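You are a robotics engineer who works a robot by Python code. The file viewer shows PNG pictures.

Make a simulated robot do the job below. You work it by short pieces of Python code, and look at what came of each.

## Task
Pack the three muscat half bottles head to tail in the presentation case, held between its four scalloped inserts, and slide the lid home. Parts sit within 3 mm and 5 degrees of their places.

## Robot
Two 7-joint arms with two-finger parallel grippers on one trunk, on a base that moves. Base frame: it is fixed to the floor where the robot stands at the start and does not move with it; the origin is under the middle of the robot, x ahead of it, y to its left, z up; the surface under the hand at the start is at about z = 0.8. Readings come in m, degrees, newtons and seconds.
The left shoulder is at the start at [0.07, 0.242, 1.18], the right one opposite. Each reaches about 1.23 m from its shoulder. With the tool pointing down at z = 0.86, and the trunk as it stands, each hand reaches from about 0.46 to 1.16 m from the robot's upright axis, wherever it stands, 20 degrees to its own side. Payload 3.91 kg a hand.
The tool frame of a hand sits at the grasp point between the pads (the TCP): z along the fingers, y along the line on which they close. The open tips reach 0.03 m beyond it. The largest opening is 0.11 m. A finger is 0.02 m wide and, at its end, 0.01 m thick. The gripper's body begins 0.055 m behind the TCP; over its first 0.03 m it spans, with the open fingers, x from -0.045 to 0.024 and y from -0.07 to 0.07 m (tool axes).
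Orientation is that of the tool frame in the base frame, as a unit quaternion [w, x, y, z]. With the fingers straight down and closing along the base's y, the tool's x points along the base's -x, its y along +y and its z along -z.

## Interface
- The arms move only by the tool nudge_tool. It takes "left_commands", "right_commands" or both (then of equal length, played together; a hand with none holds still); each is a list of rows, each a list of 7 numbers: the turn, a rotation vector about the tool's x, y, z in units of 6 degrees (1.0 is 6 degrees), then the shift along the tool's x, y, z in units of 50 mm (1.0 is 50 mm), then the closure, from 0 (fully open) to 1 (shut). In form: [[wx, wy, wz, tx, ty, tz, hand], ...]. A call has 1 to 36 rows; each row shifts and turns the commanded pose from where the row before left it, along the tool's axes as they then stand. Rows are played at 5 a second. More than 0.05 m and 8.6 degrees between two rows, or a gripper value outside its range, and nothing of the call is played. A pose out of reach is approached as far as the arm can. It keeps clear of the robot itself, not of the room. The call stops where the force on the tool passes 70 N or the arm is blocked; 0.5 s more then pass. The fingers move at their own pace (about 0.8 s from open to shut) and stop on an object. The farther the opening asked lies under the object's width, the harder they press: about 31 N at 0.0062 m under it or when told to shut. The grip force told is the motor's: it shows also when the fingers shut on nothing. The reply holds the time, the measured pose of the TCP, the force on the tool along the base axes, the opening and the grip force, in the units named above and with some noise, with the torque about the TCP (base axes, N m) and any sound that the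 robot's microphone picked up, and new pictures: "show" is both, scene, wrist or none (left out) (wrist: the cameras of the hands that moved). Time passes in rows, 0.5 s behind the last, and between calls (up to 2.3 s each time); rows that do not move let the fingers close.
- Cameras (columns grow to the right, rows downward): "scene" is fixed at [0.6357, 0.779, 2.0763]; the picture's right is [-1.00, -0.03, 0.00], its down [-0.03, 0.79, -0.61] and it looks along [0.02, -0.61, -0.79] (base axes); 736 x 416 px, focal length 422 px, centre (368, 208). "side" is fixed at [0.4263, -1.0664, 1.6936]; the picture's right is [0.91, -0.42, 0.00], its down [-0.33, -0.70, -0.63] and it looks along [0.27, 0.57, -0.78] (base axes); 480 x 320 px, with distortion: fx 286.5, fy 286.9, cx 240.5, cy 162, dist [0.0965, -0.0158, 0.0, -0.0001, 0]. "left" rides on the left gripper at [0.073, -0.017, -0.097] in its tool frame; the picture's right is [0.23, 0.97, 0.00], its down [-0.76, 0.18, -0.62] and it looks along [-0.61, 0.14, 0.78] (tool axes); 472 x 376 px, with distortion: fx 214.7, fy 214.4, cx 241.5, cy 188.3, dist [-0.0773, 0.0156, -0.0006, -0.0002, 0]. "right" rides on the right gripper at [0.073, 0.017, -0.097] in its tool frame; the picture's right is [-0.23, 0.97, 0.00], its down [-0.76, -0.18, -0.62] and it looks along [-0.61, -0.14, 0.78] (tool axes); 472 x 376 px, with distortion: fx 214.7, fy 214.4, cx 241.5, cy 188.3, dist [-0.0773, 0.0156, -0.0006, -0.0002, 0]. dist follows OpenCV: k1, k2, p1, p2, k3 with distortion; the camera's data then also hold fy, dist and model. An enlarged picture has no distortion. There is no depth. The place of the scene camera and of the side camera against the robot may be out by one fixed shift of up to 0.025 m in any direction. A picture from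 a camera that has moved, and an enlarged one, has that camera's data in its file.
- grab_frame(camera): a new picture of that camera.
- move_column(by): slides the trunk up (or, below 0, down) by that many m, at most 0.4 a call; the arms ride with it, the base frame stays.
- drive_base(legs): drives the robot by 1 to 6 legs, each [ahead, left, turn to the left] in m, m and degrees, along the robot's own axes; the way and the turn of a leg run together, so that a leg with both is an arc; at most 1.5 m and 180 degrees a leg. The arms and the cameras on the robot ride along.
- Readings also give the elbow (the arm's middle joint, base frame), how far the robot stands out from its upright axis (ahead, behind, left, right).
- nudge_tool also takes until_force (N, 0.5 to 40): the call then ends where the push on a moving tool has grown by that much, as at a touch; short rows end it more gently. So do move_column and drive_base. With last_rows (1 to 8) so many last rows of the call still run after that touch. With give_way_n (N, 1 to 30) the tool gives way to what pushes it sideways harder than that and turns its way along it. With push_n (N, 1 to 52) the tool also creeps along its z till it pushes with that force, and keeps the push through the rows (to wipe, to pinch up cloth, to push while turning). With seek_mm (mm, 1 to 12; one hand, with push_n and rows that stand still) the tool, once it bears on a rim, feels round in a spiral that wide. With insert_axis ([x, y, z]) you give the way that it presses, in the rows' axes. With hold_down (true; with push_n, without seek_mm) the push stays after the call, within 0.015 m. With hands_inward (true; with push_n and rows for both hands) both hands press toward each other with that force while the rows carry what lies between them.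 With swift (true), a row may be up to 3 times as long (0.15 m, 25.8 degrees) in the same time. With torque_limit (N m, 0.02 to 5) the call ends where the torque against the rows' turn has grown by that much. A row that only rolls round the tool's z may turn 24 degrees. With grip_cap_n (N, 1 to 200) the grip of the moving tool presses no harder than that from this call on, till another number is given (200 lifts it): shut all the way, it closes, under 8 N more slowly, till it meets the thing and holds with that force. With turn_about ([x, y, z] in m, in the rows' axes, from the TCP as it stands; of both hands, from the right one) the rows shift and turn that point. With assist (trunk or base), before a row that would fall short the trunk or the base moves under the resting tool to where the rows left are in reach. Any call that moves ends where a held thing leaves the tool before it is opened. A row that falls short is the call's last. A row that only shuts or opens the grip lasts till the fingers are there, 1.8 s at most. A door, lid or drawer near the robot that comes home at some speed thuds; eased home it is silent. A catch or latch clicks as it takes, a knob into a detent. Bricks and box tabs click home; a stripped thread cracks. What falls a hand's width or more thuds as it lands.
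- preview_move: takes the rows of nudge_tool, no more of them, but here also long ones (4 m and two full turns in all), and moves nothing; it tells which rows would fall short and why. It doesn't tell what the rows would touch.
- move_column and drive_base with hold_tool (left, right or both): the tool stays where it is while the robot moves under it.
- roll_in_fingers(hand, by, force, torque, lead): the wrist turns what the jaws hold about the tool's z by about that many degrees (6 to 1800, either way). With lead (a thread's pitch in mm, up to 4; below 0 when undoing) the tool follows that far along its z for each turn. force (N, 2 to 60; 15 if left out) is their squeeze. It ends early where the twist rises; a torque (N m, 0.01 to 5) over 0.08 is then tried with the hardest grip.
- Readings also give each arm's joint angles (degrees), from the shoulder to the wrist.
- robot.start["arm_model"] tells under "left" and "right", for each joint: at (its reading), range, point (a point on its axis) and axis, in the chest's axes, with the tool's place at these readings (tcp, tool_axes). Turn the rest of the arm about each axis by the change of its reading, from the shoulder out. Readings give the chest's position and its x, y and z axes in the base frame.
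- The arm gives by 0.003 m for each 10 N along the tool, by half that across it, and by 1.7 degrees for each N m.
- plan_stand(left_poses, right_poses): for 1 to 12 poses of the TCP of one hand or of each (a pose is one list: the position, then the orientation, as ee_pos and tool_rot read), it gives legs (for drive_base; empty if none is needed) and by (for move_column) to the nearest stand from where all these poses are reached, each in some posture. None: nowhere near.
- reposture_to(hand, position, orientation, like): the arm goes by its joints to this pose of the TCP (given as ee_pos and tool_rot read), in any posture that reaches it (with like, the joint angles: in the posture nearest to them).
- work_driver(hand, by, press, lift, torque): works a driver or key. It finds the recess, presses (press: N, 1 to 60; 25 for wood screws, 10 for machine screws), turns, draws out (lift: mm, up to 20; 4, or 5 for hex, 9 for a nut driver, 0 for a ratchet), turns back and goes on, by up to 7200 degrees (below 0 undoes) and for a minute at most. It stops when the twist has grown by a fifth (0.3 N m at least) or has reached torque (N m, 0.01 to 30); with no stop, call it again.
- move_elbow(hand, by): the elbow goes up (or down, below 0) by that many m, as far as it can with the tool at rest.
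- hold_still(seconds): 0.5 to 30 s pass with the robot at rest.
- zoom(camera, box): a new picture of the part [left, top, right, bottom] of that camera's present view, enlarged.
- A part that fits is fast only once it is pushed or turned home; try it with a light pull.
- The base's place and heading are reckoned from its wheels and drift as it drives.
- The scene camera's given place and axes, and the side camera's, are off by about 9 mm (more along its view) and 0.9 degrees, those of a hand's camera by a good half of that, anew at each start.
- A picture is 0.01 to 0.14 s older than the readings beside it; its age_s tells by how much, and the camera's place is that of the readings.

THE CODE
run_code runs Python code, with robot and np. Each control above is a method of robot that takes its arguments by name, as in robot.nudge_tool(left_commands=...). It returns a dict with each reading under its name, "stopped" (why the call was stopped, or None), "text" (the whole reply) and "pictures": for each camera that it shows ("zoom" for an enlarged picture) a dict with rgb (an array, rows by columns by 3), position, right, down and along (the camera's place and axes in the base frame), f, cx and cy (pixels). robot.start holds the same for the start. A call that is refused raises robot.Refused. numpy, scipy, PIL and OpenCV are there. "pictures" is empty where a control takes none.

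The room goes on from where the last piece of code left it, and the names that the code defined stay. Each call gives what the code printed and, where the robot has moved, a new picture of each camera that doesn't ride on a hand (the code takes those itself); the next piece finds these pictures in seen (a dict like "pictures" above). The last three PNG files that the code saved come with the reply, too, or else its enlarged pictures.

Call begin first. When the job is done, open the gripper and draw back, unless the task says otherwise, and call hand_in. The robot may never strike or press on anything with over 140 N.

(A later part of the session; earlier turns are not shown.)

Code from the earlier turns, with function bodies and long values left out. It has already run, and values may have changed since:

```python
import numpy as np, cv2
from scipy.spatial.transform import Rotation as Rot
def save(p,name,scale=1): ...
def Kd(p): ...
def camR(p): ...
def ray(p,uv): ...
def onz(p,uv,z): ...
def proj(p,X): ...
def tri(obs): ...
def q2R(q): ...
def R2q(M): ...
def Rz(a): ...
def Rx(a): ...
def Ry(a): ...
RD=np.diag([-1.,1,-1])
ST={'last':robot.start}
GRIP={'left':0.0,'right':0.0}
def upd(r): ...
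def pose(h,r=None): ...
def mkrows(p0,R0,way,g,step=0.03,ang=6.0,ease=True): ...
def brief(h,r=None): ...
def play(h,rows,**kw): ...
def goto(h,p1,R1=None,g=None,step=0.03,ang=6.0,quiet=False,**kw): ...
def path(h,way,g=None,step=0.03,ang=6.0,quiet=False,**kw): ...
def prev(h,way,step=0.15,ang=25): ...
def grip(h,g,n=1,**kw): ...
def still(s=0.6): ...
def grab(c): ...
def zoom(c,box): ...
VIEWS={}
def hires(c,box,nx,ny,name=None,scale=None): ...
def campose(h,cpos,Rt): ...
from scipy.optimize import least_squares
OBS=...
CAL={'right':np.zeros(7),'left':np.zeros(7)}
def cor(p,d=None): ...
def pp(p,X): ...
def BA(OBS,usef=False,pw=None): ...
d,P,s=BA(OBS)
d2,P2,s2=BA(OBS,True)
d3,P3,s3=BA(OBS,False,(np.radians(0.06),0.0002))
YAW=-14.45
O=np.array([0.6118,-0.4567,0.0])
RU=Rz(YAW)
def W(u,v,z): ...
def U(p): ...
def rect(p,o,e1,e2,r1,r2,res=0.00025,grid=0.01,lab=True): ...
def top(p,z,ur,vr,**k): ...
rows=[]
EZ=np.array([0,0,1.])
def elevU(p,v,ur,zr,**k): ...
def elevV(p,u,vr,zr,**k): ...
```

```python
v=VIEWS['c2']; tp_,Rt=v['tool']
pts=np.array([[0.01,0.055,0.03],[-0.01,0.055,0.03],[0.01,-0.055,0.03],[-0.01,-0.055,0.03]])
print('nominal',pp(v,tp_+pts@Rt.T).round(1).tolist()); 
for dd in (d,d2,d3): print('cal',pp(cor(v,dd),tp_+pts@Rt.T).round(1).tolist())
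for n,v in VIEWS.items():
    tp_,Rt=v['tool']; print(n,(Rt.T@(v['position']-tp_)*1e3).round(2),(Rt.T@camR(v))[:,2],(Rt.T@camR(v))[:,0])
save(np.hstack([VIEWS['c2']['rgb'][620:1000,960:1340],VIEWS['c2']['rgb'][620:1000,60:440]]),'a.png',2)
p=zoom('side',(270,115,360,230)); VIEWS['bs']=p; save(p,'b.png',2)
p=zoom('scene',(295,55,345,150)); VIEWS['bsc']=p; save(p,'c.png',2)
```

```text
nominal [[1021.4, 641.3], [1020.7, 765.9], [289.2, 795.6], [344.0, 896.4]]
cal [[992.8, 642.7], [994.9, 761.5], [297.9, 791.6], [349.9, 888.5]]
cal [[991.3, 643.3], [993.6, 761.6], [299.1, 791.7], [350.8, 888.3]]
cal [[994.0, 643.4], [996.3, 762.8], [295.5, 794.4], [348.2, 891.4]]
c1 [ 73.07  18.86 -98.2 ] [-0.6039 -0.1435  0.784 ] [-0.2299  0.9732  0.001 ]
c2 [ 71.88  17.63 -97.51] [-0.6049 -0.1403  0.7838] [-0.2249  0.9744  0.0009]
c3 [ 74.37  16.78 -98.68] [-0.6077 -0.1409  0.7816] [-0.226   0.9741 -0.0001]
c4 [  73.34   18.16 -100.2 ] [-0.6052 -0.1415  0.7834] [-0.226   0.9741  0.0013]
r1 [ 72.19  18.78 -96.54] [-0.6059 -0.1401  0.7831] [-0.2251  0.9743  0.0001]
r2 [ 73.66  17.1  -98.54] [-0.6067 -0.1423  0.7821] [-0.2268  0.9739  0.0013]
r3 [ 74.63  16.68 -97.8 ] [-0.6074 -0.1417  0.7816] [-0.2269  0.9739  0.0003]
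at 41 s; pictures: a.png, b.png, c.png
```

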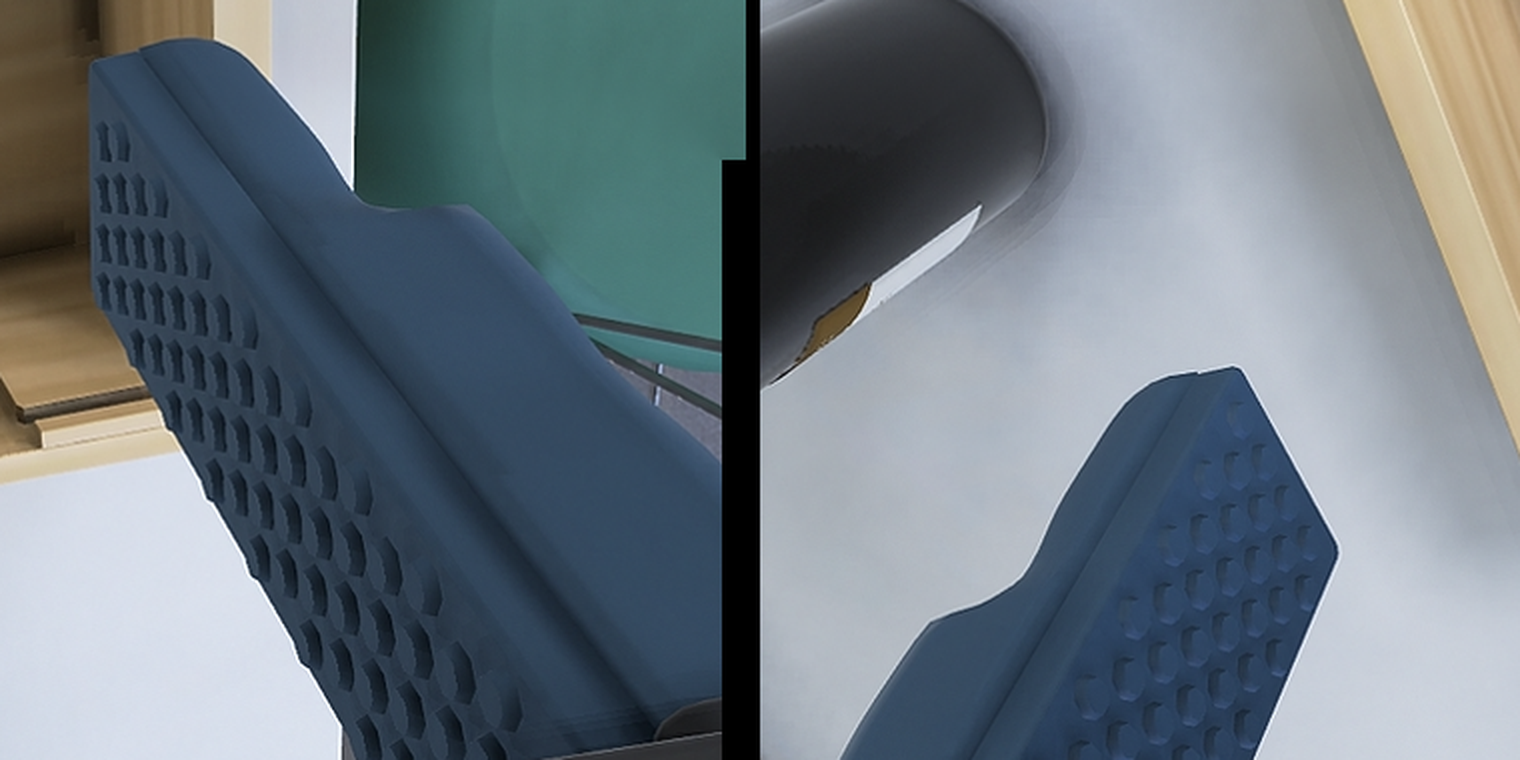

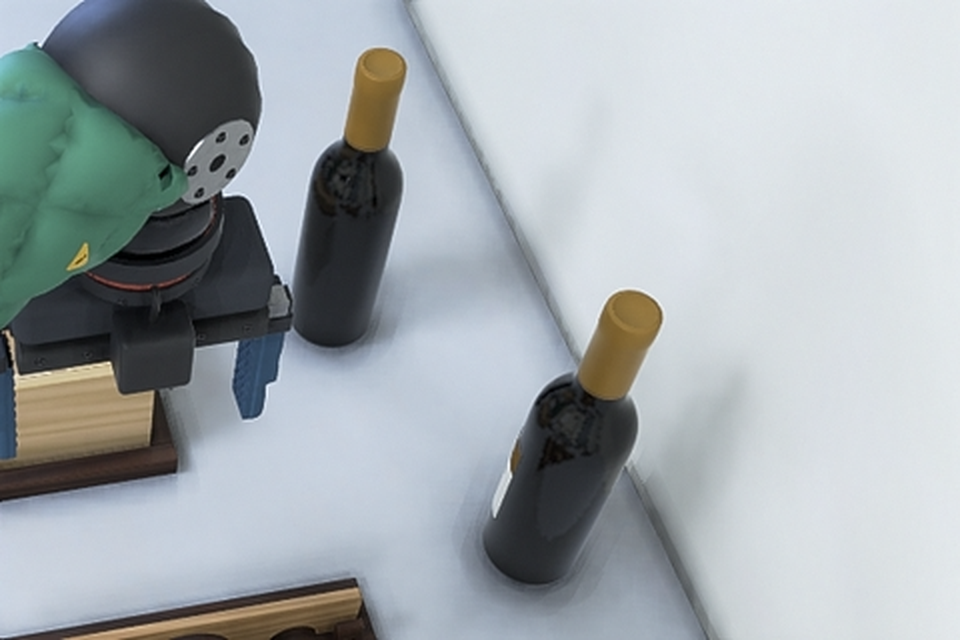

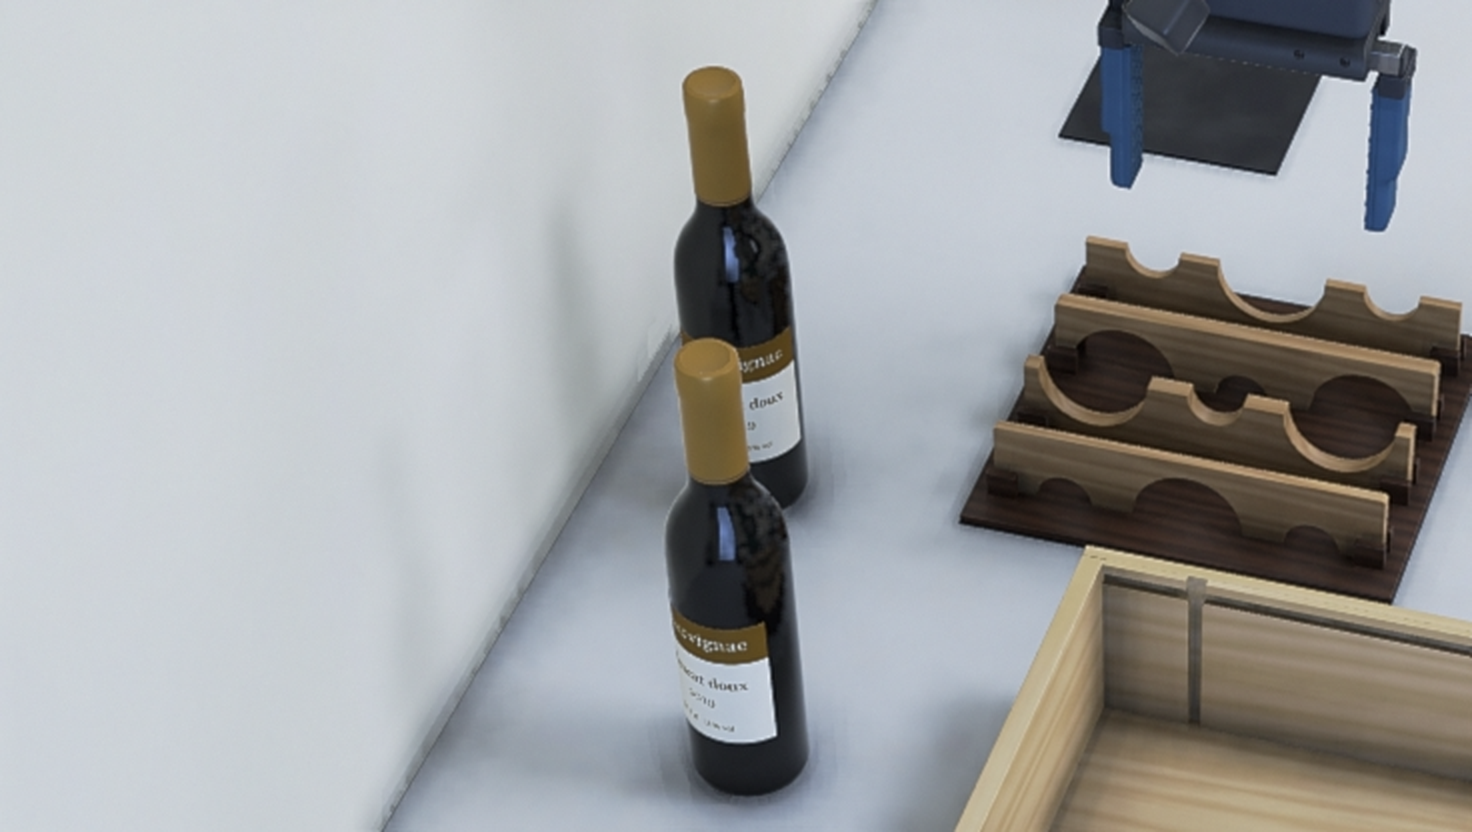

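```python
Rs=[v['tool'][1].T@camR(v) for n,v in VIEWS.items() if 'tool' in v]
ts=[v['tool'][1].T@(v['position']-v['tool'][0]) for n,v in VIEWS.items() if 'tool' in v]
Rm=Rot.from_matrix(Rs).mean().as_matrix(); tm=np.mean(ts,0); print(Rm,tm)
for (n,v),Rr,t in zip([(n,v) for n,v in VIEWS.items() if 'tool' in v],Rs,ts):
    Rt=v['tool'][1]
    print(n,'dpos base',(Rt@(t-tm)*1e3).round(2),'drot base',np.degrees(Rt@Rot.from_matrix(Rr@Rm.T).as_rotvec()).round(2))
O2={}
for n in OBS:
    v=dict(VIEWS[n]); tp_,Rt=v['tool']; v['position']=tp_+Rt@tm; v['right'],v['down'],v['along']=(Rt@Rm).T
    VIEWS[n+'t']=v; O2[n+'t']=OBS[n]
dt,Pt,st=BA(O2); dt3,Pt3,st3=BA(O2,False,(np.radians(0.06),0.0002))
for i in range(4):
    p=grab('right'); print(p['position'],p['along'],p['right'])
print(pose('right'))
```

```text
[[-0.2265 -0.7626 -0.606 ]
 [ 0.974  -0.1769 -0.1415]
 [ 0.0007 -0.6223  0.7828]] [ 0.0733  0.0177 -0.0982]
c1 dpos base [ 0.49  1.06 -0.07] drot base [-0.02  0.12 -0.19]
c2 dpos base [ 0.41  1.26 -0.88] drot base [-0.09  0.05  0.09]
c3 dpos base [-0.67  1.18  0.61] drot base [-0.12  0.01  0.03]
c4 dpos base [-0.2   0.51  1.97] drot base [-0.01  0.07  0.03]
r1 dpos base [ 0.89  0.88 -1.9 ] drot base [0.06 0.   0.07]
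r2 dpos base [ 0.5  -0.49  0.33] drot base [ 0.04 -0.06 -0.02]
r3 dpos base [-0.68  1.54 -0.41] drot base [-0.11  0.03 -0.02]
rms 1.472933669474133 rot deg [ 0.1095 -0.4636  0.358 ] t mm [ 2.8161  1.1792 -4.8235] f -0.007356374943809536
rms 0.7932864656201045 rot deg [ 0.0755 -0.2961  0.2923] t mm [ 1.8319  2.2235 -7.5821] f 0.07915490413226903
[[ 0.12 -0.05  0.01 -0.08 -0.19  0.08]
 [ 0.01 -0.02 -0.08 -0.08 -0.02  0.08]
 [-0.03  0.06  0.01  0.07  0.04  0.03]
 [-0.05  0.06  0.03  0.15  0.13 -1.08]
 [ 0.03  0.12 -0.01  0.13 -0.11  1.26]
 [ 0.   -0.06 -0.02 -0.09  0.03 -0.18]
 [-0.03 -0.05  0.03 -0.06  0.08 -0.04]]
[ 0.675  -0.6297  1.1511] [-0.2842 -0.5553 -0.7816] [ 0.8904 -0.4553 -0.0003]
[ 0.675  -0.6297  1.1511] [-0.2842 -0.5553 -0.7816] [ 0.8904 -0.4553 -0.0003]
[ 0.675  -0.6297  1.1511] [-0.2842 -0.5553 -0.7816] [ 0.8904 -0.4553 -0.0003]
[ 0.675  -0.6297  1.1511] [-0.2842 -0.5553 -0.7816] [ 0.8904 -0.4553 -0.0003]
(array([ 0.6408, -0.6981,  1.0533]), array([[ 0.2414,  0.9704,  0.    ],
       [ 0.9704, -0.2414,  0.    ],
       [ 0.    ,  0.    , -1.    ]]))
at 41 s; pictures: none, as the robot has not moved
```

```python
h4 = r'''
def mount(h):
    s=1 if h=='right' else -1
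    a=np.radians(13.11)*s; t=np.radians(38.49)
    right=np.array([-np.sin(a),np.cos(a),0]); along=np.array([-np.sin(t)*np.cos(a),-np.sin(t)*np.sin(a),np.cos(t)])
    return np.array([0.075*np.cos(a),0.075*np.sin(a),-0.0972]),np.array([right,np.cross(along,right),along]).T
def rpose(h,r=None):
    r=r or ST['last']; return np.array(r[h+'_ee_pos'],float), q2R(r[h+'_tool_rot'])
def toolof(p,h=None):
    t,M=mount(h or p['cam']); Rt=camR(p)@M.T
    return np.array(p['position'])-Rt@t,Rt
PC={}
def pose(h,r=None):
    c=ST['last']['clock']
    if PC.get(h,(None,))[0]!=c:
        p=grab(h); p['cam']=h; PC[h]=(c,toolof(p),p)
    a,b=PC[h][1]; return a.copy(),b.copy()
def brief(h,r=None):
    r=r or ST['last']; p,M=pose(h); pr,_=rpose(h,r)
    print(h[0],'t%.1f'%r['clock'],'uvz',(U(p)*1e3).round(1),'rd',((U(pr)-U(p))*1e3).round(1),'x',(RU.T@M[:,0]).round(4),'z',(RU.T@M[:,2]).round(4),'F',(RU.T@np.array(r[h+'_wrist_force'])).round(1),'T',(RU.T@np.array(r[h+'_wrist_torque'])).round(2),'w',r[h+'_gripper_width'],'gf',r[h+'_gripper_force'],'q',np.round(r[h+'_joint angles']).astype(int),'stop',r['stopped'])
    for l in r['text'].split('\n'):
        if any(k in l.lower() for k in ('sound','heard','click','thud','microphone','short','left the')): print('   !!',l)
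def err(h,p1,R1):
    p,M=pose(h); return np.linalg.norm(p1-p),np.degrees(np.linalg.norm(Rot.from_matrix(M.T@R1).as_rotvec()))
def fine(h,p1,R1,tol=0.0003,atol=0.08,n=4,**kw):
    for i in range(n):
        e,a=err(h,p1,R1)
        if e<tol and a<atol: break
        p0,R0=pose(h); rows=mkrows(p0,R0,[(p1,R1)],GRIP[h],0.02,4)
        r=play(h,rows+[[0,0,0,0,0,0,GRIP[h]]]*2,**kw)
        if r['stopped']: break
    e,a=err(h,p1,R1); print('  fine: %d steps, err %.2f mm %.2f deg'%(i,e*1e3,a)); brief(h)
def gw(w): return float(np.clip(1-w/0.11,0,1))
def TD(yaw=0): return RU@Rz(yaw)@RD
def mm(u,v,z): return W(u/1e3,v/1e3,z/1e3)
'''
open('helpers4.py','w').write(h4); exec(h4)
v=VIEWS['c2']; tp_,Rt=toolof(v)
for dd in (d,d2,d3): print('cal',pp(cor(v,dd),tp_+pts@Rt.T).round(1).tolist())
path('right',[(mm(96,-303,1030),TD(0)),(mm(96,-303,920),TD(0))],g=gw(0.03))
fine('right',mm(96,-303,900),TD(0))
v=hires('right',(150,0,330,225),2,3,'g1')
```

```text
cal [[998.0, 647.5], [999.9, 765.6], [304.3, 796.9], [356.0, 893.1]]
cal [[996.5, 648.1], [998.6, 765.7], [305.5, 797.1], [356.9, 892.9]]
cal [[999.3, 648.3], [1001.3, 766.9], [302.0, 799.7], [354.4, 896.0]]
r t46.0 uvz [  96.8 -303.9  919.9] rd [ 0.9 -0.8 -0.2] x [-1.     -0.003   0.0008] z [-0.0008  0.0022 -1.    ] F [-0.6 -0.7 -0.2] T [ 0.01 -0.03  0.01] w 0.0301 gf 0.0 q [-35  94  25  94  93 -80  19] stop None
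  fine: 3 steps, err 2.41 mm 0.65 deg
r t48.9 uvz [  94.4 -304.8  900.2] rd [ 0.7  0.5 -0.6] x [-0.9999  0.0061 -0.0095] z [ 0.0095 -0.0006 -1.    ] F [ 0.2  0.7 -0.3] T [-0.02 -0.03  0.02] w 0.0301 gf 0.1 q [-36  94  24  94  92 -77  20] stop None
at 49 s; pictures: scene, side, g1.png
```

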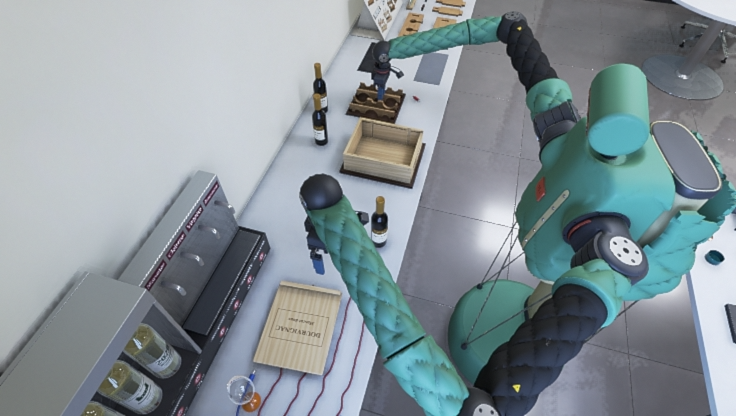

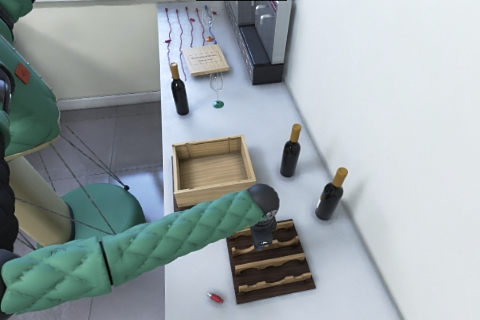

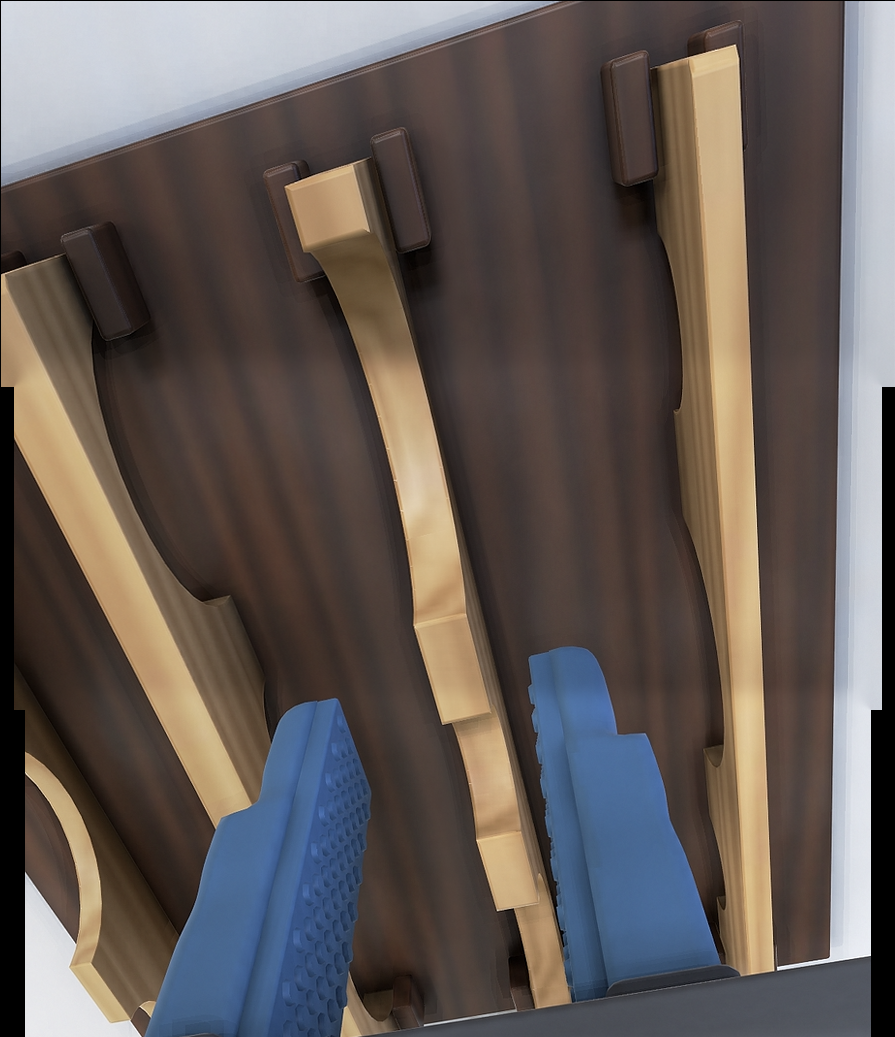

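```python
def rep(h,tag=''):
    p,M=pose(h); pr,Mr=rpose(h); T0=TD(0)
    print(tag,'t%.1f'%ST['last']['clock'],'true',(U(p)*1e3).round(2),np.degrees(RU.T@Rot.from_matrix(M@T0.T).as_rotvec()).round(2),'read',(U(pr)*1e3).round(1),np.degrees(RU.T@Rot.from_matrix(Mr@T0.T).as_rotvec()).round(2),ST['last'][h+'_joint angles'],ST['last']['chest position'])
g=GRIP['right']; Z=[0,0,0,0,0,0,g]
rep('right','start')
still(1); rep('right','still')
for i in range(2): play('right',[Z]*2); rep('right','zero')
for i in range(3): play('right',[[0,0,0,-0.02,0,0,g],Z,Z]); rep('right','u+1')
for i in range(3): play('right',[[0,0,0,0.02,0,0,g],Z,Z]); rep('right','u-1')
for i in range(3): play('right',[[0,0,0,0,0.02,0,g],Z,Z]); rep('right','v+1')
for i in range(3): play('right',[[0,0,0,0,-0.02,0,g],Z,Z]); rep('right','v-1')
for i in range(3): play('right',[[0,0,0.05,0,0,0,g],Z,Z]); rep('right','yaw-.3')
for i in range(3): play('right',[[0,0,-0.05,0,0,0,g],Z,Z]); rep('right','yaw+.3')
```

```text
start t48.9 true [  94.39 -304.78  900.21] [-0.03 -0.54 -0.35] read [  95.1 -304.3  899.6] [-0.17 -0.48 -0.37] [-35.9, 94.1, 23.8, 93.6, 92.2, -76.8, 20.2] [0.0084, -0.0032, 1.1779]
still t49.9 true [  94.28 -304.77  900.09] [-0.03 -0.53 -0.33] read [  95.1 -304.2  899.5] [-0.18 -0.37 -0.14] [-35.9, 94.1, 23.8, 93.6, 92.2, -76.8, 20.2] [0.0084, -0.0032, 1.1779]
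zero t50.4 true [  94.38 -304.74  900.09] [-0.03 -0.53 -0.33] read [  95.1 -304.2  899.4] [-0.18 -0.37 -0.14] [-35.9, 94.1, 23.8, 93.6, 92.2, -76.8, 20.2] [0.0084, -0.0032, 1.1779]
zero t50.9 true [  94.38 -304.75  900.09] [-0.03 -0.53 -0.33] read [  95.1 -304.2  899.5] [-0.18 -0.37 -0.14] [-35.9, 94.1, 23.8, 93.6, 92.2, -76.8, 20.2] [0.0084, -0.0032, 1.1779]
u+1 t51.6 true [  97.41 -303.59  899.71] [-0.04 -0.47 -0.29] read [  96.7 -305.4  898.4] [-0.18 -0.37 -0.14] [-36.1, 94.3, 23.7, 93.5, 92.4, -76.6, 20.2] [0.0085, -0.0032, 1.1779]
u+1 t52.3 true [  98.58 -304.18  898.93] [-0.06 -0.48 -0.3 ] read [  98.1 -304.9  897.9] [-0.18 -0.37 -0.14] [-36.4, 94.7, 23.7, 93.2, 92.7, -76.3, 20.0] [0.0085, -0.0032, 1.1779]
u+1 t53.0 true [  98.93 -303.99  900.79] [-0.16 -0.5  -0.32] read [  98.5 -304.1  899.9] [-0.18 -0.37 -0.14] [-36.4, 94.9, 23.7, 93.1, 92.9, -76.2, 20.0] [0.0085, -0.0031, 1.1779]
u-1 t53.7 true [  97.45 -303.58  900.35] [-0.07 -0.57 -0.29] read [  97.6 -305.2  900. ] [-0.17 -0.48 -0.14] [-36.2, 94.6, 23.7, 93.3, 92.6, -76.4, 20.1] [0.0084, -0.0033, 1.1779]
u-1 t54.4 true [  96.49 -304.21  900.09] [-0.12 -0.59 -0.28] read [  96.7 -304.7  900. ] [-0.17 -0.48 -0.14] [-36.0, 94.4, 23.7, 93.4, 92.4, -76.6, 20.1] [0.0084, -0.0033, 1.1779]
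u-1 t55.1 true [  95.4  -303.36  899.85] [-0.13 -0.56 -0.28] read [  96.5 -304.3  898.6] [-0.17 -0.48 -0.14] [-35.9, 94.1, 23.7, 93.6, 92.2, -76.7, 20.2] [0.0084, -0.0033, 1.1779]
v+1 t55.8 true [  96.37 -302.37  900.47] [-0.1  -0.5  -0.32] read [  95.6 -302.5  899.9] [-0.18 -0.37 -0.14] [-36.0, 94.3, 23.7, 93.6, 92.3, -76.6, 20.3] [0.0085, -0.0031, 1.1779]
v+1 t56.5 true [  95.86 -301.46  900.09] [-0.08 -0.52 -0.33] read [  94.8 -302.9  899.3] [-0.18 -0.37 -0.14] [-36.0, 94.3, 23.6, 93.8, 92.3, -76.6, 20.5] [0.0085, -0.0032, 1.1779]
v+1 t57.2 true [  94.57 -299.65  900.29] [-0.1  -0.44 -0.27] read [  96.3 -302.2  898.8] [-0.18 -0.37 -0.14] [-36.1, 94.5, 23.6, 93.8, 92.4, -76.4, 20.6] [0.0085, -0.0031, 1.1779]
v-1 t57.9 true [  97.03 -301.92  899.71] [-0.05 -0.54 -0.23] read [  95.8 -301.4  898.9] [-0.18 -0.37 -0.14] [-36.0, 94.5, 23.6, 93.7, 92.4, -76.5, 20.5] [0.0085, -0.0032, 1.1779]
v-1 t58.6 true [  96.47 -301.41  899.4 ] [-0.09 -0.52 -0.33] read [  96.  -302.8  899.2] [-0.18 -0.37 -0.14] [-36.0, 94.4, 23.6, 93.6, 92.4, -76.6, 20.4] [0.0085, -0.0032, 1.1779]
v-1 t59.3 true [  96.69 -303.27  901.15] [-0.1  -0.48 -0.29] read [  95.9 -304.4  900.3] [-0.18 -0.37 -0.14] [-35.9, 94.4, 23.6, 93.5, 92.4, -76.6, 20.1] [0.0085, -0.0032, 1.1779]
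yaw-.3 t60.0 true [  96.5  -303.35  900.65] [-0.11 -0.48 -0.3 ] read [  95.7 -304.5  899.9] [-0.18 -0.37 -0.14] [-35.9, 94.4, 23.6, 93.5, 92.4, -76.6, 20.2] [0.0085, -0.0032, 1.1779]
yaw-.3 t60.7 true [  95.33 -304.47  900.45] [-0.05 -0.42 -0.83] read [  95.6 -304.4  900.4] [-0.17 -0.48 -0.72] [-35.9, 94.3, 23.6, 93.5, 92.4, -76.7, 20.6] [0.0084, -0.0032, 1.1779]
yaw-.3 t61.4 true [  95.39 -303.07  899.25] [ 0.02 -0.36 -1.35] read [  95.7 -304.8  899.2] [-0.07 -0.36 -1.18] [-35.9, 94.4, 23.5, 93.4, 92.5, -76.6, 21.1] [0.0085, -0.0032, 1.1779]
yaw+.3 t62.2 true [  95.38 -303.76  900.2 ] [ 0.01 -0.31 -0.88] read [  95.5 -304.8  899.3] [ 0.16 -0.33 -0.95] [-35.9, 94.4, 23.5, 93.4, 92.6, -76.7, 20.6] [0.0084, -0.0032, 1.1779]
yaw+.3 t62.9 true [  95.28 -303.78  900.1 ] [ 0.   -0.31 -0.88] read [  95.5 -304.7  899.3] [ 0.16 -0.33 -0.95] [-35.9, 94.3, 23.5, 93.4, 92.6, -76.7, 20.6] [0.0085, -0.0032, 1.1779]
yaw+.3 t63.6 true [  96.68 -303.7   900.6 ] [-0.46 -0.51 -0.47] read [  96.4 -305.4  898.8] [-0.41 -0.4  -0.37] [-35.7, 94.3, 23.4, 93.7, 92.0, -76.8, 20.4] [0.0084, -0.0032, 1.1779]
at 64 s; pictures: scene, side
```

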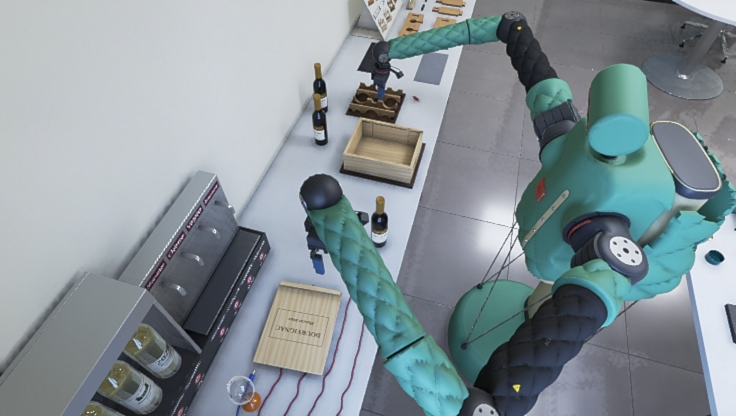

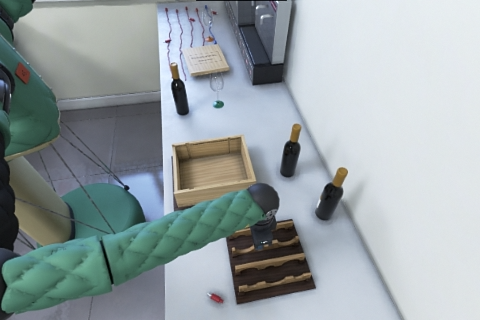

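```python
box=(175,10,295,105)
X0=mm(27,-303,843.5)
def gray(p): return cv2.cvtColor(np.asarray(p['rgb']).astype(np.uint8),cv2.COLOR_RGB2GRAY).astype(np.float32)
def snap():
    p=zoom('right',box); p['cam']='right'; p['rd']=rpose('right'); return p
def predrd(p):
    q=dict(p); t,M=mount('right'); pr,Rr=p['rd']; q['position']=pr+Rr@t; q['right'],q['down'],q['along']=(Rr@M).T
    return pp(cor(q),X0)[0]
ref=snap(); c0=pp(cor(ref),X0)[0]; ci=np.round(c0).astype(int); T=gray(ref)[ci[1]-35:ci[1]+35,ci[0]-35:ci[0]+35]
def track(p):
    m=cv2.matchTemplate(gray(p),T,cv2.TM_CCOEFF_NORMED); y,x=np.unravel_index(m.argmax(),m.shape)
    sx=(m[y,x-1]-m[y,x+1])/(2*(m[y,x-1]-2*m[y,x]+m[y,x+1])); sy=(m[y-1,x]-m[y+1,x])/(2*(m[y-1,x]-2*m[y,x]+m[y+1,x]))
    return np.array([x+sx+35,y+sy+35])-ci
k=np.linalg.norm(X0-ref['position'])/ref['f']*1e3; print('mm/px',k,c0)
r0=predrd(ref); log=[]
for name,row in [('u+1',[0,0,0,-0.02,0,0,g])]*3+[('u-1',[0,0,0,0.02,0,0,g])]*3+[('v+1',[0,0,0,0,0.02,0,g])]*3+[('v-1',[0,0,0,0,-0.02,0,g])]*3+[('v-.3',[0,0,0,0,-0.006,0,g])]*4:
    play('right',[row,Z,Z]); p=snap()
    a,b,c=track(p)*k,(pp(cor(p),X0)[0]-c0)*k,(predrd(p)-r0)*k; log.append((a,b,c))
    print(name,'image',a.round(2),'camplace',b.round(2),'reading',c.round(2))
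log=np.array(log); print('cam err sd',(log[:,1]-log[:,0]).std(0),'read err sd',(log[:,2]-log[:,0]).std(0))
```

```text
mm/px 0.19990982172470606 [160.2094 137.8533]
u+1 image [-0.68 -0.92] camplace [0.1  1.15] reading [-1.62 -0.27]
u+1 image [-0.32 -2.72] camplace [-0.19 -1.02] reading [-1.65 -2.49]
u+1 image [-1.78 -4.97] camplace [-1.29 -2.99] reading [-2.26 -4.59]
u-1 image [-0.06 -4.14] camplace [ 0.81 -2.58] reading [-0.19 -3.64]
u-1 image [ 0.4  -2.45] camplace [-0.48 -1.06] reading [-1.09 -2.69]
u-1 image [ 1.38 -1.01] camplace [1.72 0.82] reading [0.28 1.19]
v+1 image [-0.51 -0.15] camplace [1.14 0.82] reading [-1.83  1.09]
v+1 image [-2.44  0.55] camplace [-2.19  2.7 ] reading [-4.11  1.28]
v+1 image [-4.14  0.43] camplace [-4.    2.83] reading [-4.39  2.14]
v-1 image [-3.21  0.83] camplace [-2.94  0.38] reading [-3.91  2.03]
v-1 image [-2.21  0.22] camplace [-1.87  1.57] reading [-3.69  0.98]
v-1 image [-1.35 -0.26] camplace [-0.76  2.3 ] reading [-1.28  0.7 ]
v-.3 image [-0.32 -0.85] camplace [-1.37  0.22] reading [-2.75 -0.88]
v-.3 image [-0.3  -0.81] camplace [-1.33  0.23] reading [-2.76 -0.87]
v-.3 image [-0.3  -0.83] camplace [-1.34  0.22] reading [-2.75 -0.88]
v-.3 image [ 0.62 -1.36] camplace [0.42 1.37] reading [0.41 0.72]
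cam err sd [0.7493 0.7563] read err sd [0.8096 0.7354]
at 76 s; pictures: scene, side, 198_zoom.png, 200_zoom.png, 202_zoom.png
```

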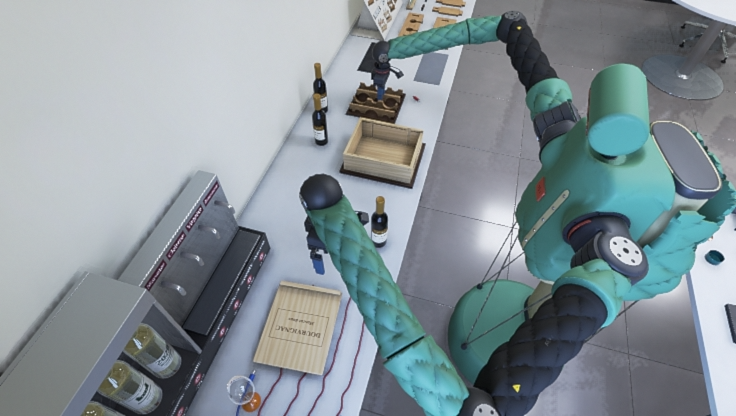

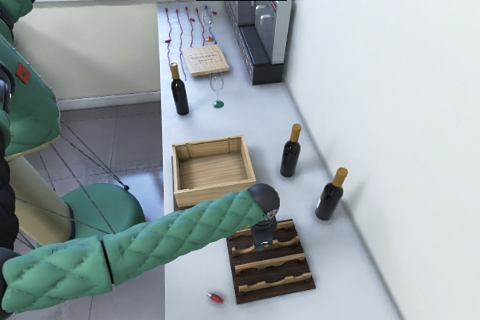

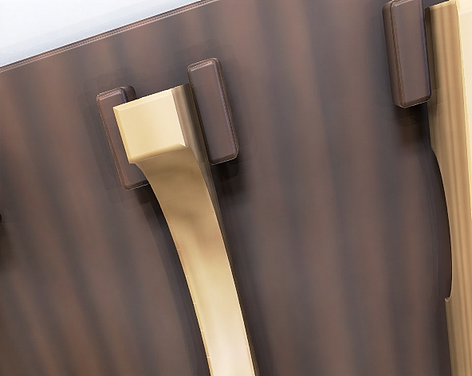

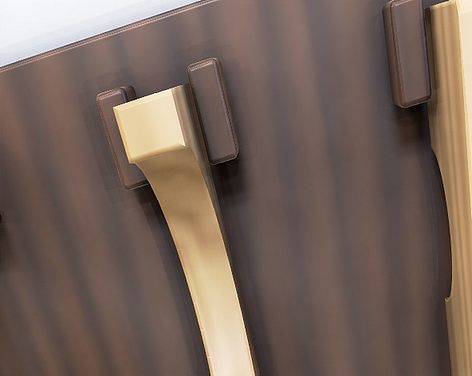

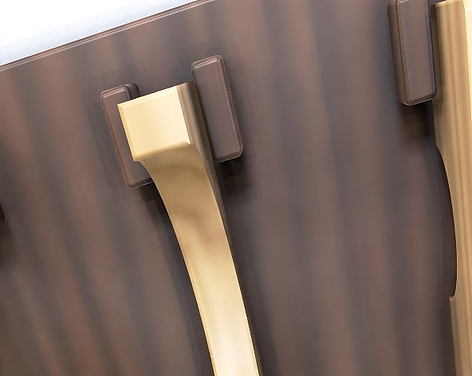

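```python
h5 = r'''
def avgpose(a,b): return (a[0]+b[0])/2, Rot.from_matrix([a[1],b[1]]).mean(weights=[0.65,0.35]).as_matrix()
def pose(h,r=None):
    c=ST['last']['clock']
    if PC.get(h,(None,))[0]!=c:
        p=grab(h); p['cam']=h; PC[h]=(c,avgpose(toolof(p),rpose(h)),p)
    a,b=PC[h][1]; return a.copy(),b.copy()
def setcam(v,tool):
    t,M=mount(v['cam']); v['position']=tool[0]+tool[1]@t; v['right'],v['down'],v['along']=(tool[1]@M).T; v['tool']=tool; return v
_hires=hires
def hires(c,box,nx,ny,name=None,scale=None):
    v=_hires(c,box,nx,ny,name,scale)
    if c in ('left','right'): setcam(v,pose(c))
    return v
def zm(c,box,name=None,sc=2):
    v=zoom(c,box); v['cam']=c
    if c in ('left','right'): setcam(v,pose(c))
    if name: VIEWS[name]=v; save(v,name+'.png',sc)
    return v
def fine(h,p1,R1,tol=0.0009,atol=0.25,n=2,**kw):
    for i in range(n):
        e,a=err(h,p1,R1)
        if e<tol and a<atol: break
        p0,R0=pose(h); k=1 if e>0.003 else 0.7
        ka=1 if a>1 else 0.6
        Rg=R0@Rot.from_rotvec(Rot.from_matrix(R0.T@R1).as_rotvec()*ka).as_matrix()
        rows=mkrows(p0,R0,[(p0+(p1-p0)*k,Rg)],GRIP[h],0.02,4)
        r=play(h,rows+[[0,0,0,0,0,0,GRIP[h]]]*2,**kw)
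        if r['stopped']: break
    e,a=err(h,p1,R1); print('  fine: err %.2f mm %.2f deg'%(e*1e3,a)); brief(h)
def rel(h,duvz=(0,0,0),rot=(0,0,0),step=0.02,ang=4,about=None,extra=0,quiet=False,**kw):
    p0,R0=pose(h); dR=Rot.from_rotvec(np.radians(RU@np.array(rot,float))).as_matrix()
    p1=p0+RU@np.array(duvz,float)/1e3
    if about is not None: p1=p1+(dR-np.eye(3))@(p0-about)
    rows=mkrows(p0,R0,[(p1,dR@R0)],GRIP[h],step,ang)+[[0,0,0,0,0,0,GRIP[h]]]*extra
    r=play(h,rows,**kw)
    if not quiet: brief(h)
    return r
'''
open('helpers5.py','w').write(h5); exec(h5)
for n in OBS:
    v=VIEWS[n]; setcam(v,avgpose(toolof(v),v['tool']))
def BA2(OBS,h,FP,pw=(np.radians(0.07),0.0005),wf=0.3):
    names=sorted({n for o in OBS.values() for n in o if sum(n in q for q in OBS.values())>=2})
    X0=np.array([tri([(cor(VIEWS[v]),o[n]) for v,o in OBS.items() if n in o])[0] for n in names]); vs=list(OBS)
    def res(x):
        d=np.append(x[:6],0); X=x[6:6+3*len(names)].reshape(-1,3); e=x[6+3*len(names):].reshape(-1,6); out=[]
        for k,v in enumerate(vs):
            o=OBS[v]; ns=[n for n in o if n in names]; dd=d.copy(); dd[:6]+=e[k]
            out.append((pp(cor(VIEWS[v],dd),X[[names.index(n) for n in ns]])-np.array([o[n] for n in ns])).ravel()/0.8)
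        out.append((e/np.array([pw[0]]*3+[pw[1]]*3)).ravel())
        for vn,pt,uv in FP:
            v=VIEWS[vn]; tp_,Rt=v['tool']; out.append((pp(cor(v,d),tp_+Rt@np.array(pt))[0]-uv)*wf)
        return np.concatenate(out)
    s=least_squares(res,np.concatenate([CAL[h][:6],X0.ravel(),np.zeros(6*len(vs))]),loss='soft_l1',x_scale=1e-3)
    C=np.linalg.inv(s.jac.T@s.jac); sd=np.sqrt(np.diag(C))[:6]
    print('rms',np.sqrt(np.mean(s.fun**2)),'rot deg',np.degrees(s.x[:3]),'t mm',s.x[3:6]*1e3,'sd',np.degrees(sd[:3]),sd[3:]*1e3)
    if FP: print('finger res px',(s.fun[-2*len(FP):]/wf).round(1))
    return np.append(s.x[:6],0),dict(zip(names,s.x[6:6+3*len(names)].reshape(-1,3))),dict(zip(vs,s.x[6+3*len(names):].reshape(-1,6)))
VIEWS['g1']['cam']='right'; setcam(VIEWS['g1'],VIEWS['g1']['tool'])
hw=0.055+0.0006; hw2=0.01505+0.0006
FP=[('c2',(0.01,hw,0.03),(1005,650)),('c2',(-0.01,hw,0.03),(1007,772)),('c2',(0.01,-hw,0.03),(300,804)),('c2',(-0.01,-hw,0.03),(349,893)),('g1',(0.01,hw2,0.03),(529,657)),('g1',(0.01,-hw2,0.03),(336,698)),('g1',(-0.01,-hw2,0.03),(371,797))]
dA,PA,EA=BA2(OBS,'right',[]); dB,PB,EB=BA2(OBS,'right',FP)
for n in PB: print(n,(U(PA[n])*1e3).round(1),(U(PB[n])*1e3).round(1))
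```

```text
rms 0.5057676866569167 rot deg [ 0.1103 -0.2723  0.2513] t mm [ 2.2506  1.7122 -6.6723] sd [0.0838 0.0998 0.1136] [0.6719 1.5586 2.4619]
rms 0.5269020691512805 rot deg [ 0.0976 -0.2491  0.2281] t mm [ 2.1013  0.9813 -5.7407] sd [0.0752 0.0786 0.104 ] [0.3503 0.3344 0.675 ]
finger res px [-0.3  0.  -0.7 -3.1 -2.6 -0.4  1.2  6.7 -2.  -0.5  1.2 -0.3  1.5 -0.4]
1FL [ 227.9 -408.4  844. ] [ 227.9 -408.3  842.9]
1FR [ 227.  -414.1  845.3] [ 227.  -414.   844.2]
1NL [  20.4 -408.9  844. ] [  20.5 -408.9  842.9]
1NR [  20.5 -414.6  845. ] [  20.5 -414.6  843.9]
2FL [ 226.7 -352.5  844.8] [ 226.7 -352.4  843.7]
2FR [ 226.2 -362.   844.9] [ 226.2 -361.9  843.8]
2NL [  20.6 -352.8  843.7] [  20.6 -352.8  842.6]
2NR [  20.6 -362.5  844.3] [  20.7 -362.6  843.2]
3FL [ 226.6 -298.7  845.7] [ 226.5 -298.6  844.7]
3FR [ 226.4 -308.   845.9] [ 226.4 -307.9  844.9]
3NL [  20.5 -298.6  844.5] [  20.4 -298.6  843.4]
3NR [  20.3 -308.6  845. ] [  20.3 -308.6  843.9]
4FL [ 226.1 -246.6  845.2] [ 226.1 -246.5  844.1]
4FR [ 226.5 -252.4  844.7] [ 226.4 -252.4  843.6]
4NL [  20.6 -246.6  844.1] [  20.6 -246.6  843. ]
4NR [  20.3 -252.8  844.2] [  20.3 -252.8  843. ]
FL [134.7 110.  899.1] [134.5 110.  898. ]
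FR [ 135.2 -111.3  897.6] [ 135.1 -111.3  896.5]
La [-123.7   99.7  898.7] [-123.9   99.6  897.4]
Lb [-85.1 100.  897.3] [-85.3  99.9 896.1]
Lc [-71.3  99.9 895.2] [-71.5  99.8 894. ]
NL [-134.6  110.5  898.2] [-134.7  110.4  897.1]
NLi [-134.9  104.   898.6] [-135.   103.9  897.5]
NR [-135.1 -111.   898.4] [-135.2 -111.1  897.3]
NRi [-134.9 -104.4  898.3] [-135.  -104.6  897.1]
Ra [-124.6 -100.4  896.9] [-124.6 -100.5  895.7]
Rb [ -85.5 -100.7  896.3] [ -85.6 -100.8  895.2]
Rc [ -71.7 -100.9  891.4] [ -71.8 -101.   890.3]
Rd [  73.  -100.8  898. ] [  72.9 -100.8  897. ]
Re [  83.1 -100.9  897.4] [  83.1 -100.9  896.3]
kFL [ 238.3 -220.6  804.4] [ 238.2 -220.5  803.4]
kFR [ 239.  -440.4  804.1] [ 239.1 -440.2  803. ]
kNL [   8.3 -220.5  801.1] [   8.3 -220.5  800. ]
kNR [   8.9 -440.6  803.7] [   9.  -440.6  802.6]
at 76 s; pictures: none, as the robot has not moved
```

```python
CAL['right']=dB
O=O+RU@np.array([-0.00015,-0.00045,0])
fine('right',mm(96,-303,885),TD(0))
goto('right',mm(96,-303,848),TD(0),step=0.01,until_force=5)
fine('right',mm(96,-303,848),TD(0),until_force=5)
v=hires('right',(150,0,330,225),2,3,'g2')
```

```text
fine: err 2.19 mm 0.22 deg
r t77.4 uvz [  95.5 -300.9  884.9] rd [-0.2 -0.6 -0.5] x [-1.     -0.002  -0.0026] z [ 0.0026  0.0018 -1.    ] F [-0.2 -0.8 -0.2] T [-0.02 -0.01  0.01] w 0.0301 gf 0.1 q [-37  95  22  93  93 -74  20] stop None
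r t79.3 uvz [  95.5 -304.1  848. ] rd [-0.2 -0.2  0.3] x [-1.     -0.0006  0.0028] z [-0.0028 -0.0031 -1.    ] F [ 0.2 -1.   1.4] T [-0.01 -0.01 -0.03] w 0.0301 gf 0.1 q [-41  97  21  92  95 -69  20] stop None
  fine: err 0.60 mm 0.23 deg
r t80.2 uvz [  96.5 -303.3  847.9] rd [-0.2  0.4 -0.8] x [-1.     -0.0014  0.0015] z [-0.0015 -0.0034 -1.    ] F [ 1.5 -0.  -0.8] T [0.02 0.   0.01] w 0.0301 gf 0.0 q [-41  98  21  92  95 -69  20] stop None
at 80 s; pictures: scene, side, g2.png
```

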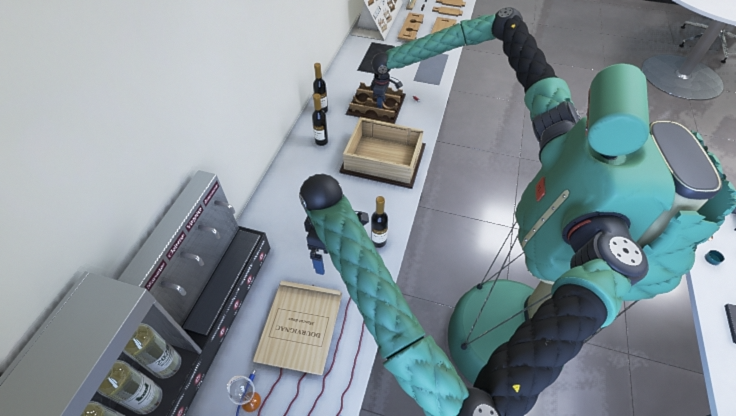

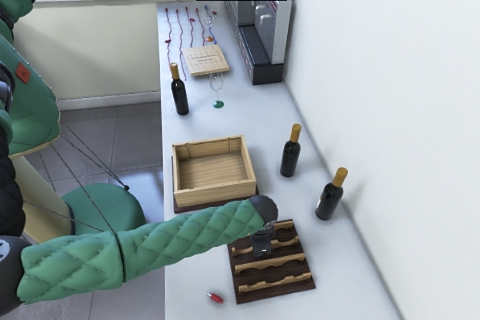

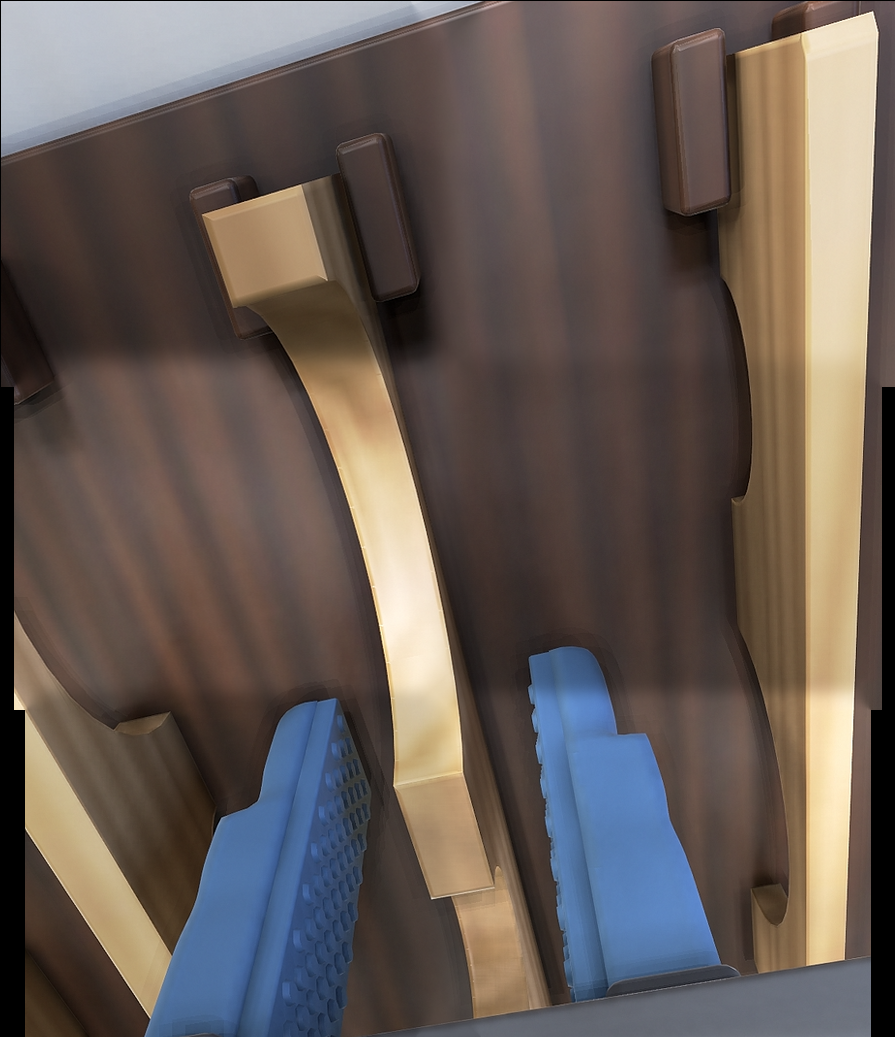

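```python
v=cor(VIEWS['g2'])
for uv in [(203,214),(302,184),(233,307),(327,280),(394,787),(463,771),(431,898),(494,889)]: print((U(onz(v,uv,0.8437))*1e3).round(1))
play('right',[[0,0,0,0,0,0,gw(0.016)]]); grip('right',1.0,n=2)
GP=pose('right')
rel('right',(0,0,20),step=0.005)
rel('right',(0,0,80),step=0.02)
still(1); brief('right')
v=hires('right',(150,0,330,225),2,3,'g3')
```

```text
[  21.4 -308.6  843.7]
[  21.4 -298.6  843.7]
[  29.3 -308.7  843.7]
[  29.3 -298.8  843.7]
[  89.  -308.7  843.7]
[  88.6 -298.7  843.7]
[ 110.1 -308.7  843.7]
[ 110.5 -298.9  843.7]
r t81.5 uvz [  96.2 -303.1  848.2] rd [-0.3  0.4 -0.8] x [-1.     -0.0015  0.0022] z [-0.0022 -0.0024 -1.    ] F [0.4 0.  1.6] T [-0.   -0.03  0.01] w 0.0093 gf 30.8 q [-41  98  21  92  95 -69  20] stop None
r t83.0 uvz [  97.2 -302.4  868.8] rd [ 0.4 -0.3 -0.6] x [-1.     -0.0018  0.0046] z [-0.0046 -0.0022 -1.    ] F [-0.5 -0.   0.5] T [ 0.03 -0.03  0.01] w 0.0094 gf 30.7 q [-39  97  21  92  95 -72  20] stop None
r t84.3 uvz [  95.2 -302.3  949.1] rd [ 0.1 -0.9 -0.4] x [-1.     -0.0013  0.0052] z [-0.0052 -0.0022 -1.    ] F [-0.1 -0.3 -0.1] T [-0.    0.01 -0.01] w 0.0094 gf 31.3 q [-34  93  27  94  92 -83  20] stop None
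r t85.3 uvz [  95.3 -302.3  948.7] rd [ 0.  -0.9 -0.4] x [-1.     -0.0014  0.005 ] z [-0.005 -0.002 -1.   ] F [-0.5 -0.2 -0.3] T [ 0.01  0.   -0.04] w 0.0094 gf 30.5 q [-34  93  27  94  92 -83  20] stop None
at 85 s; pictures: scene, side, g3.png
```

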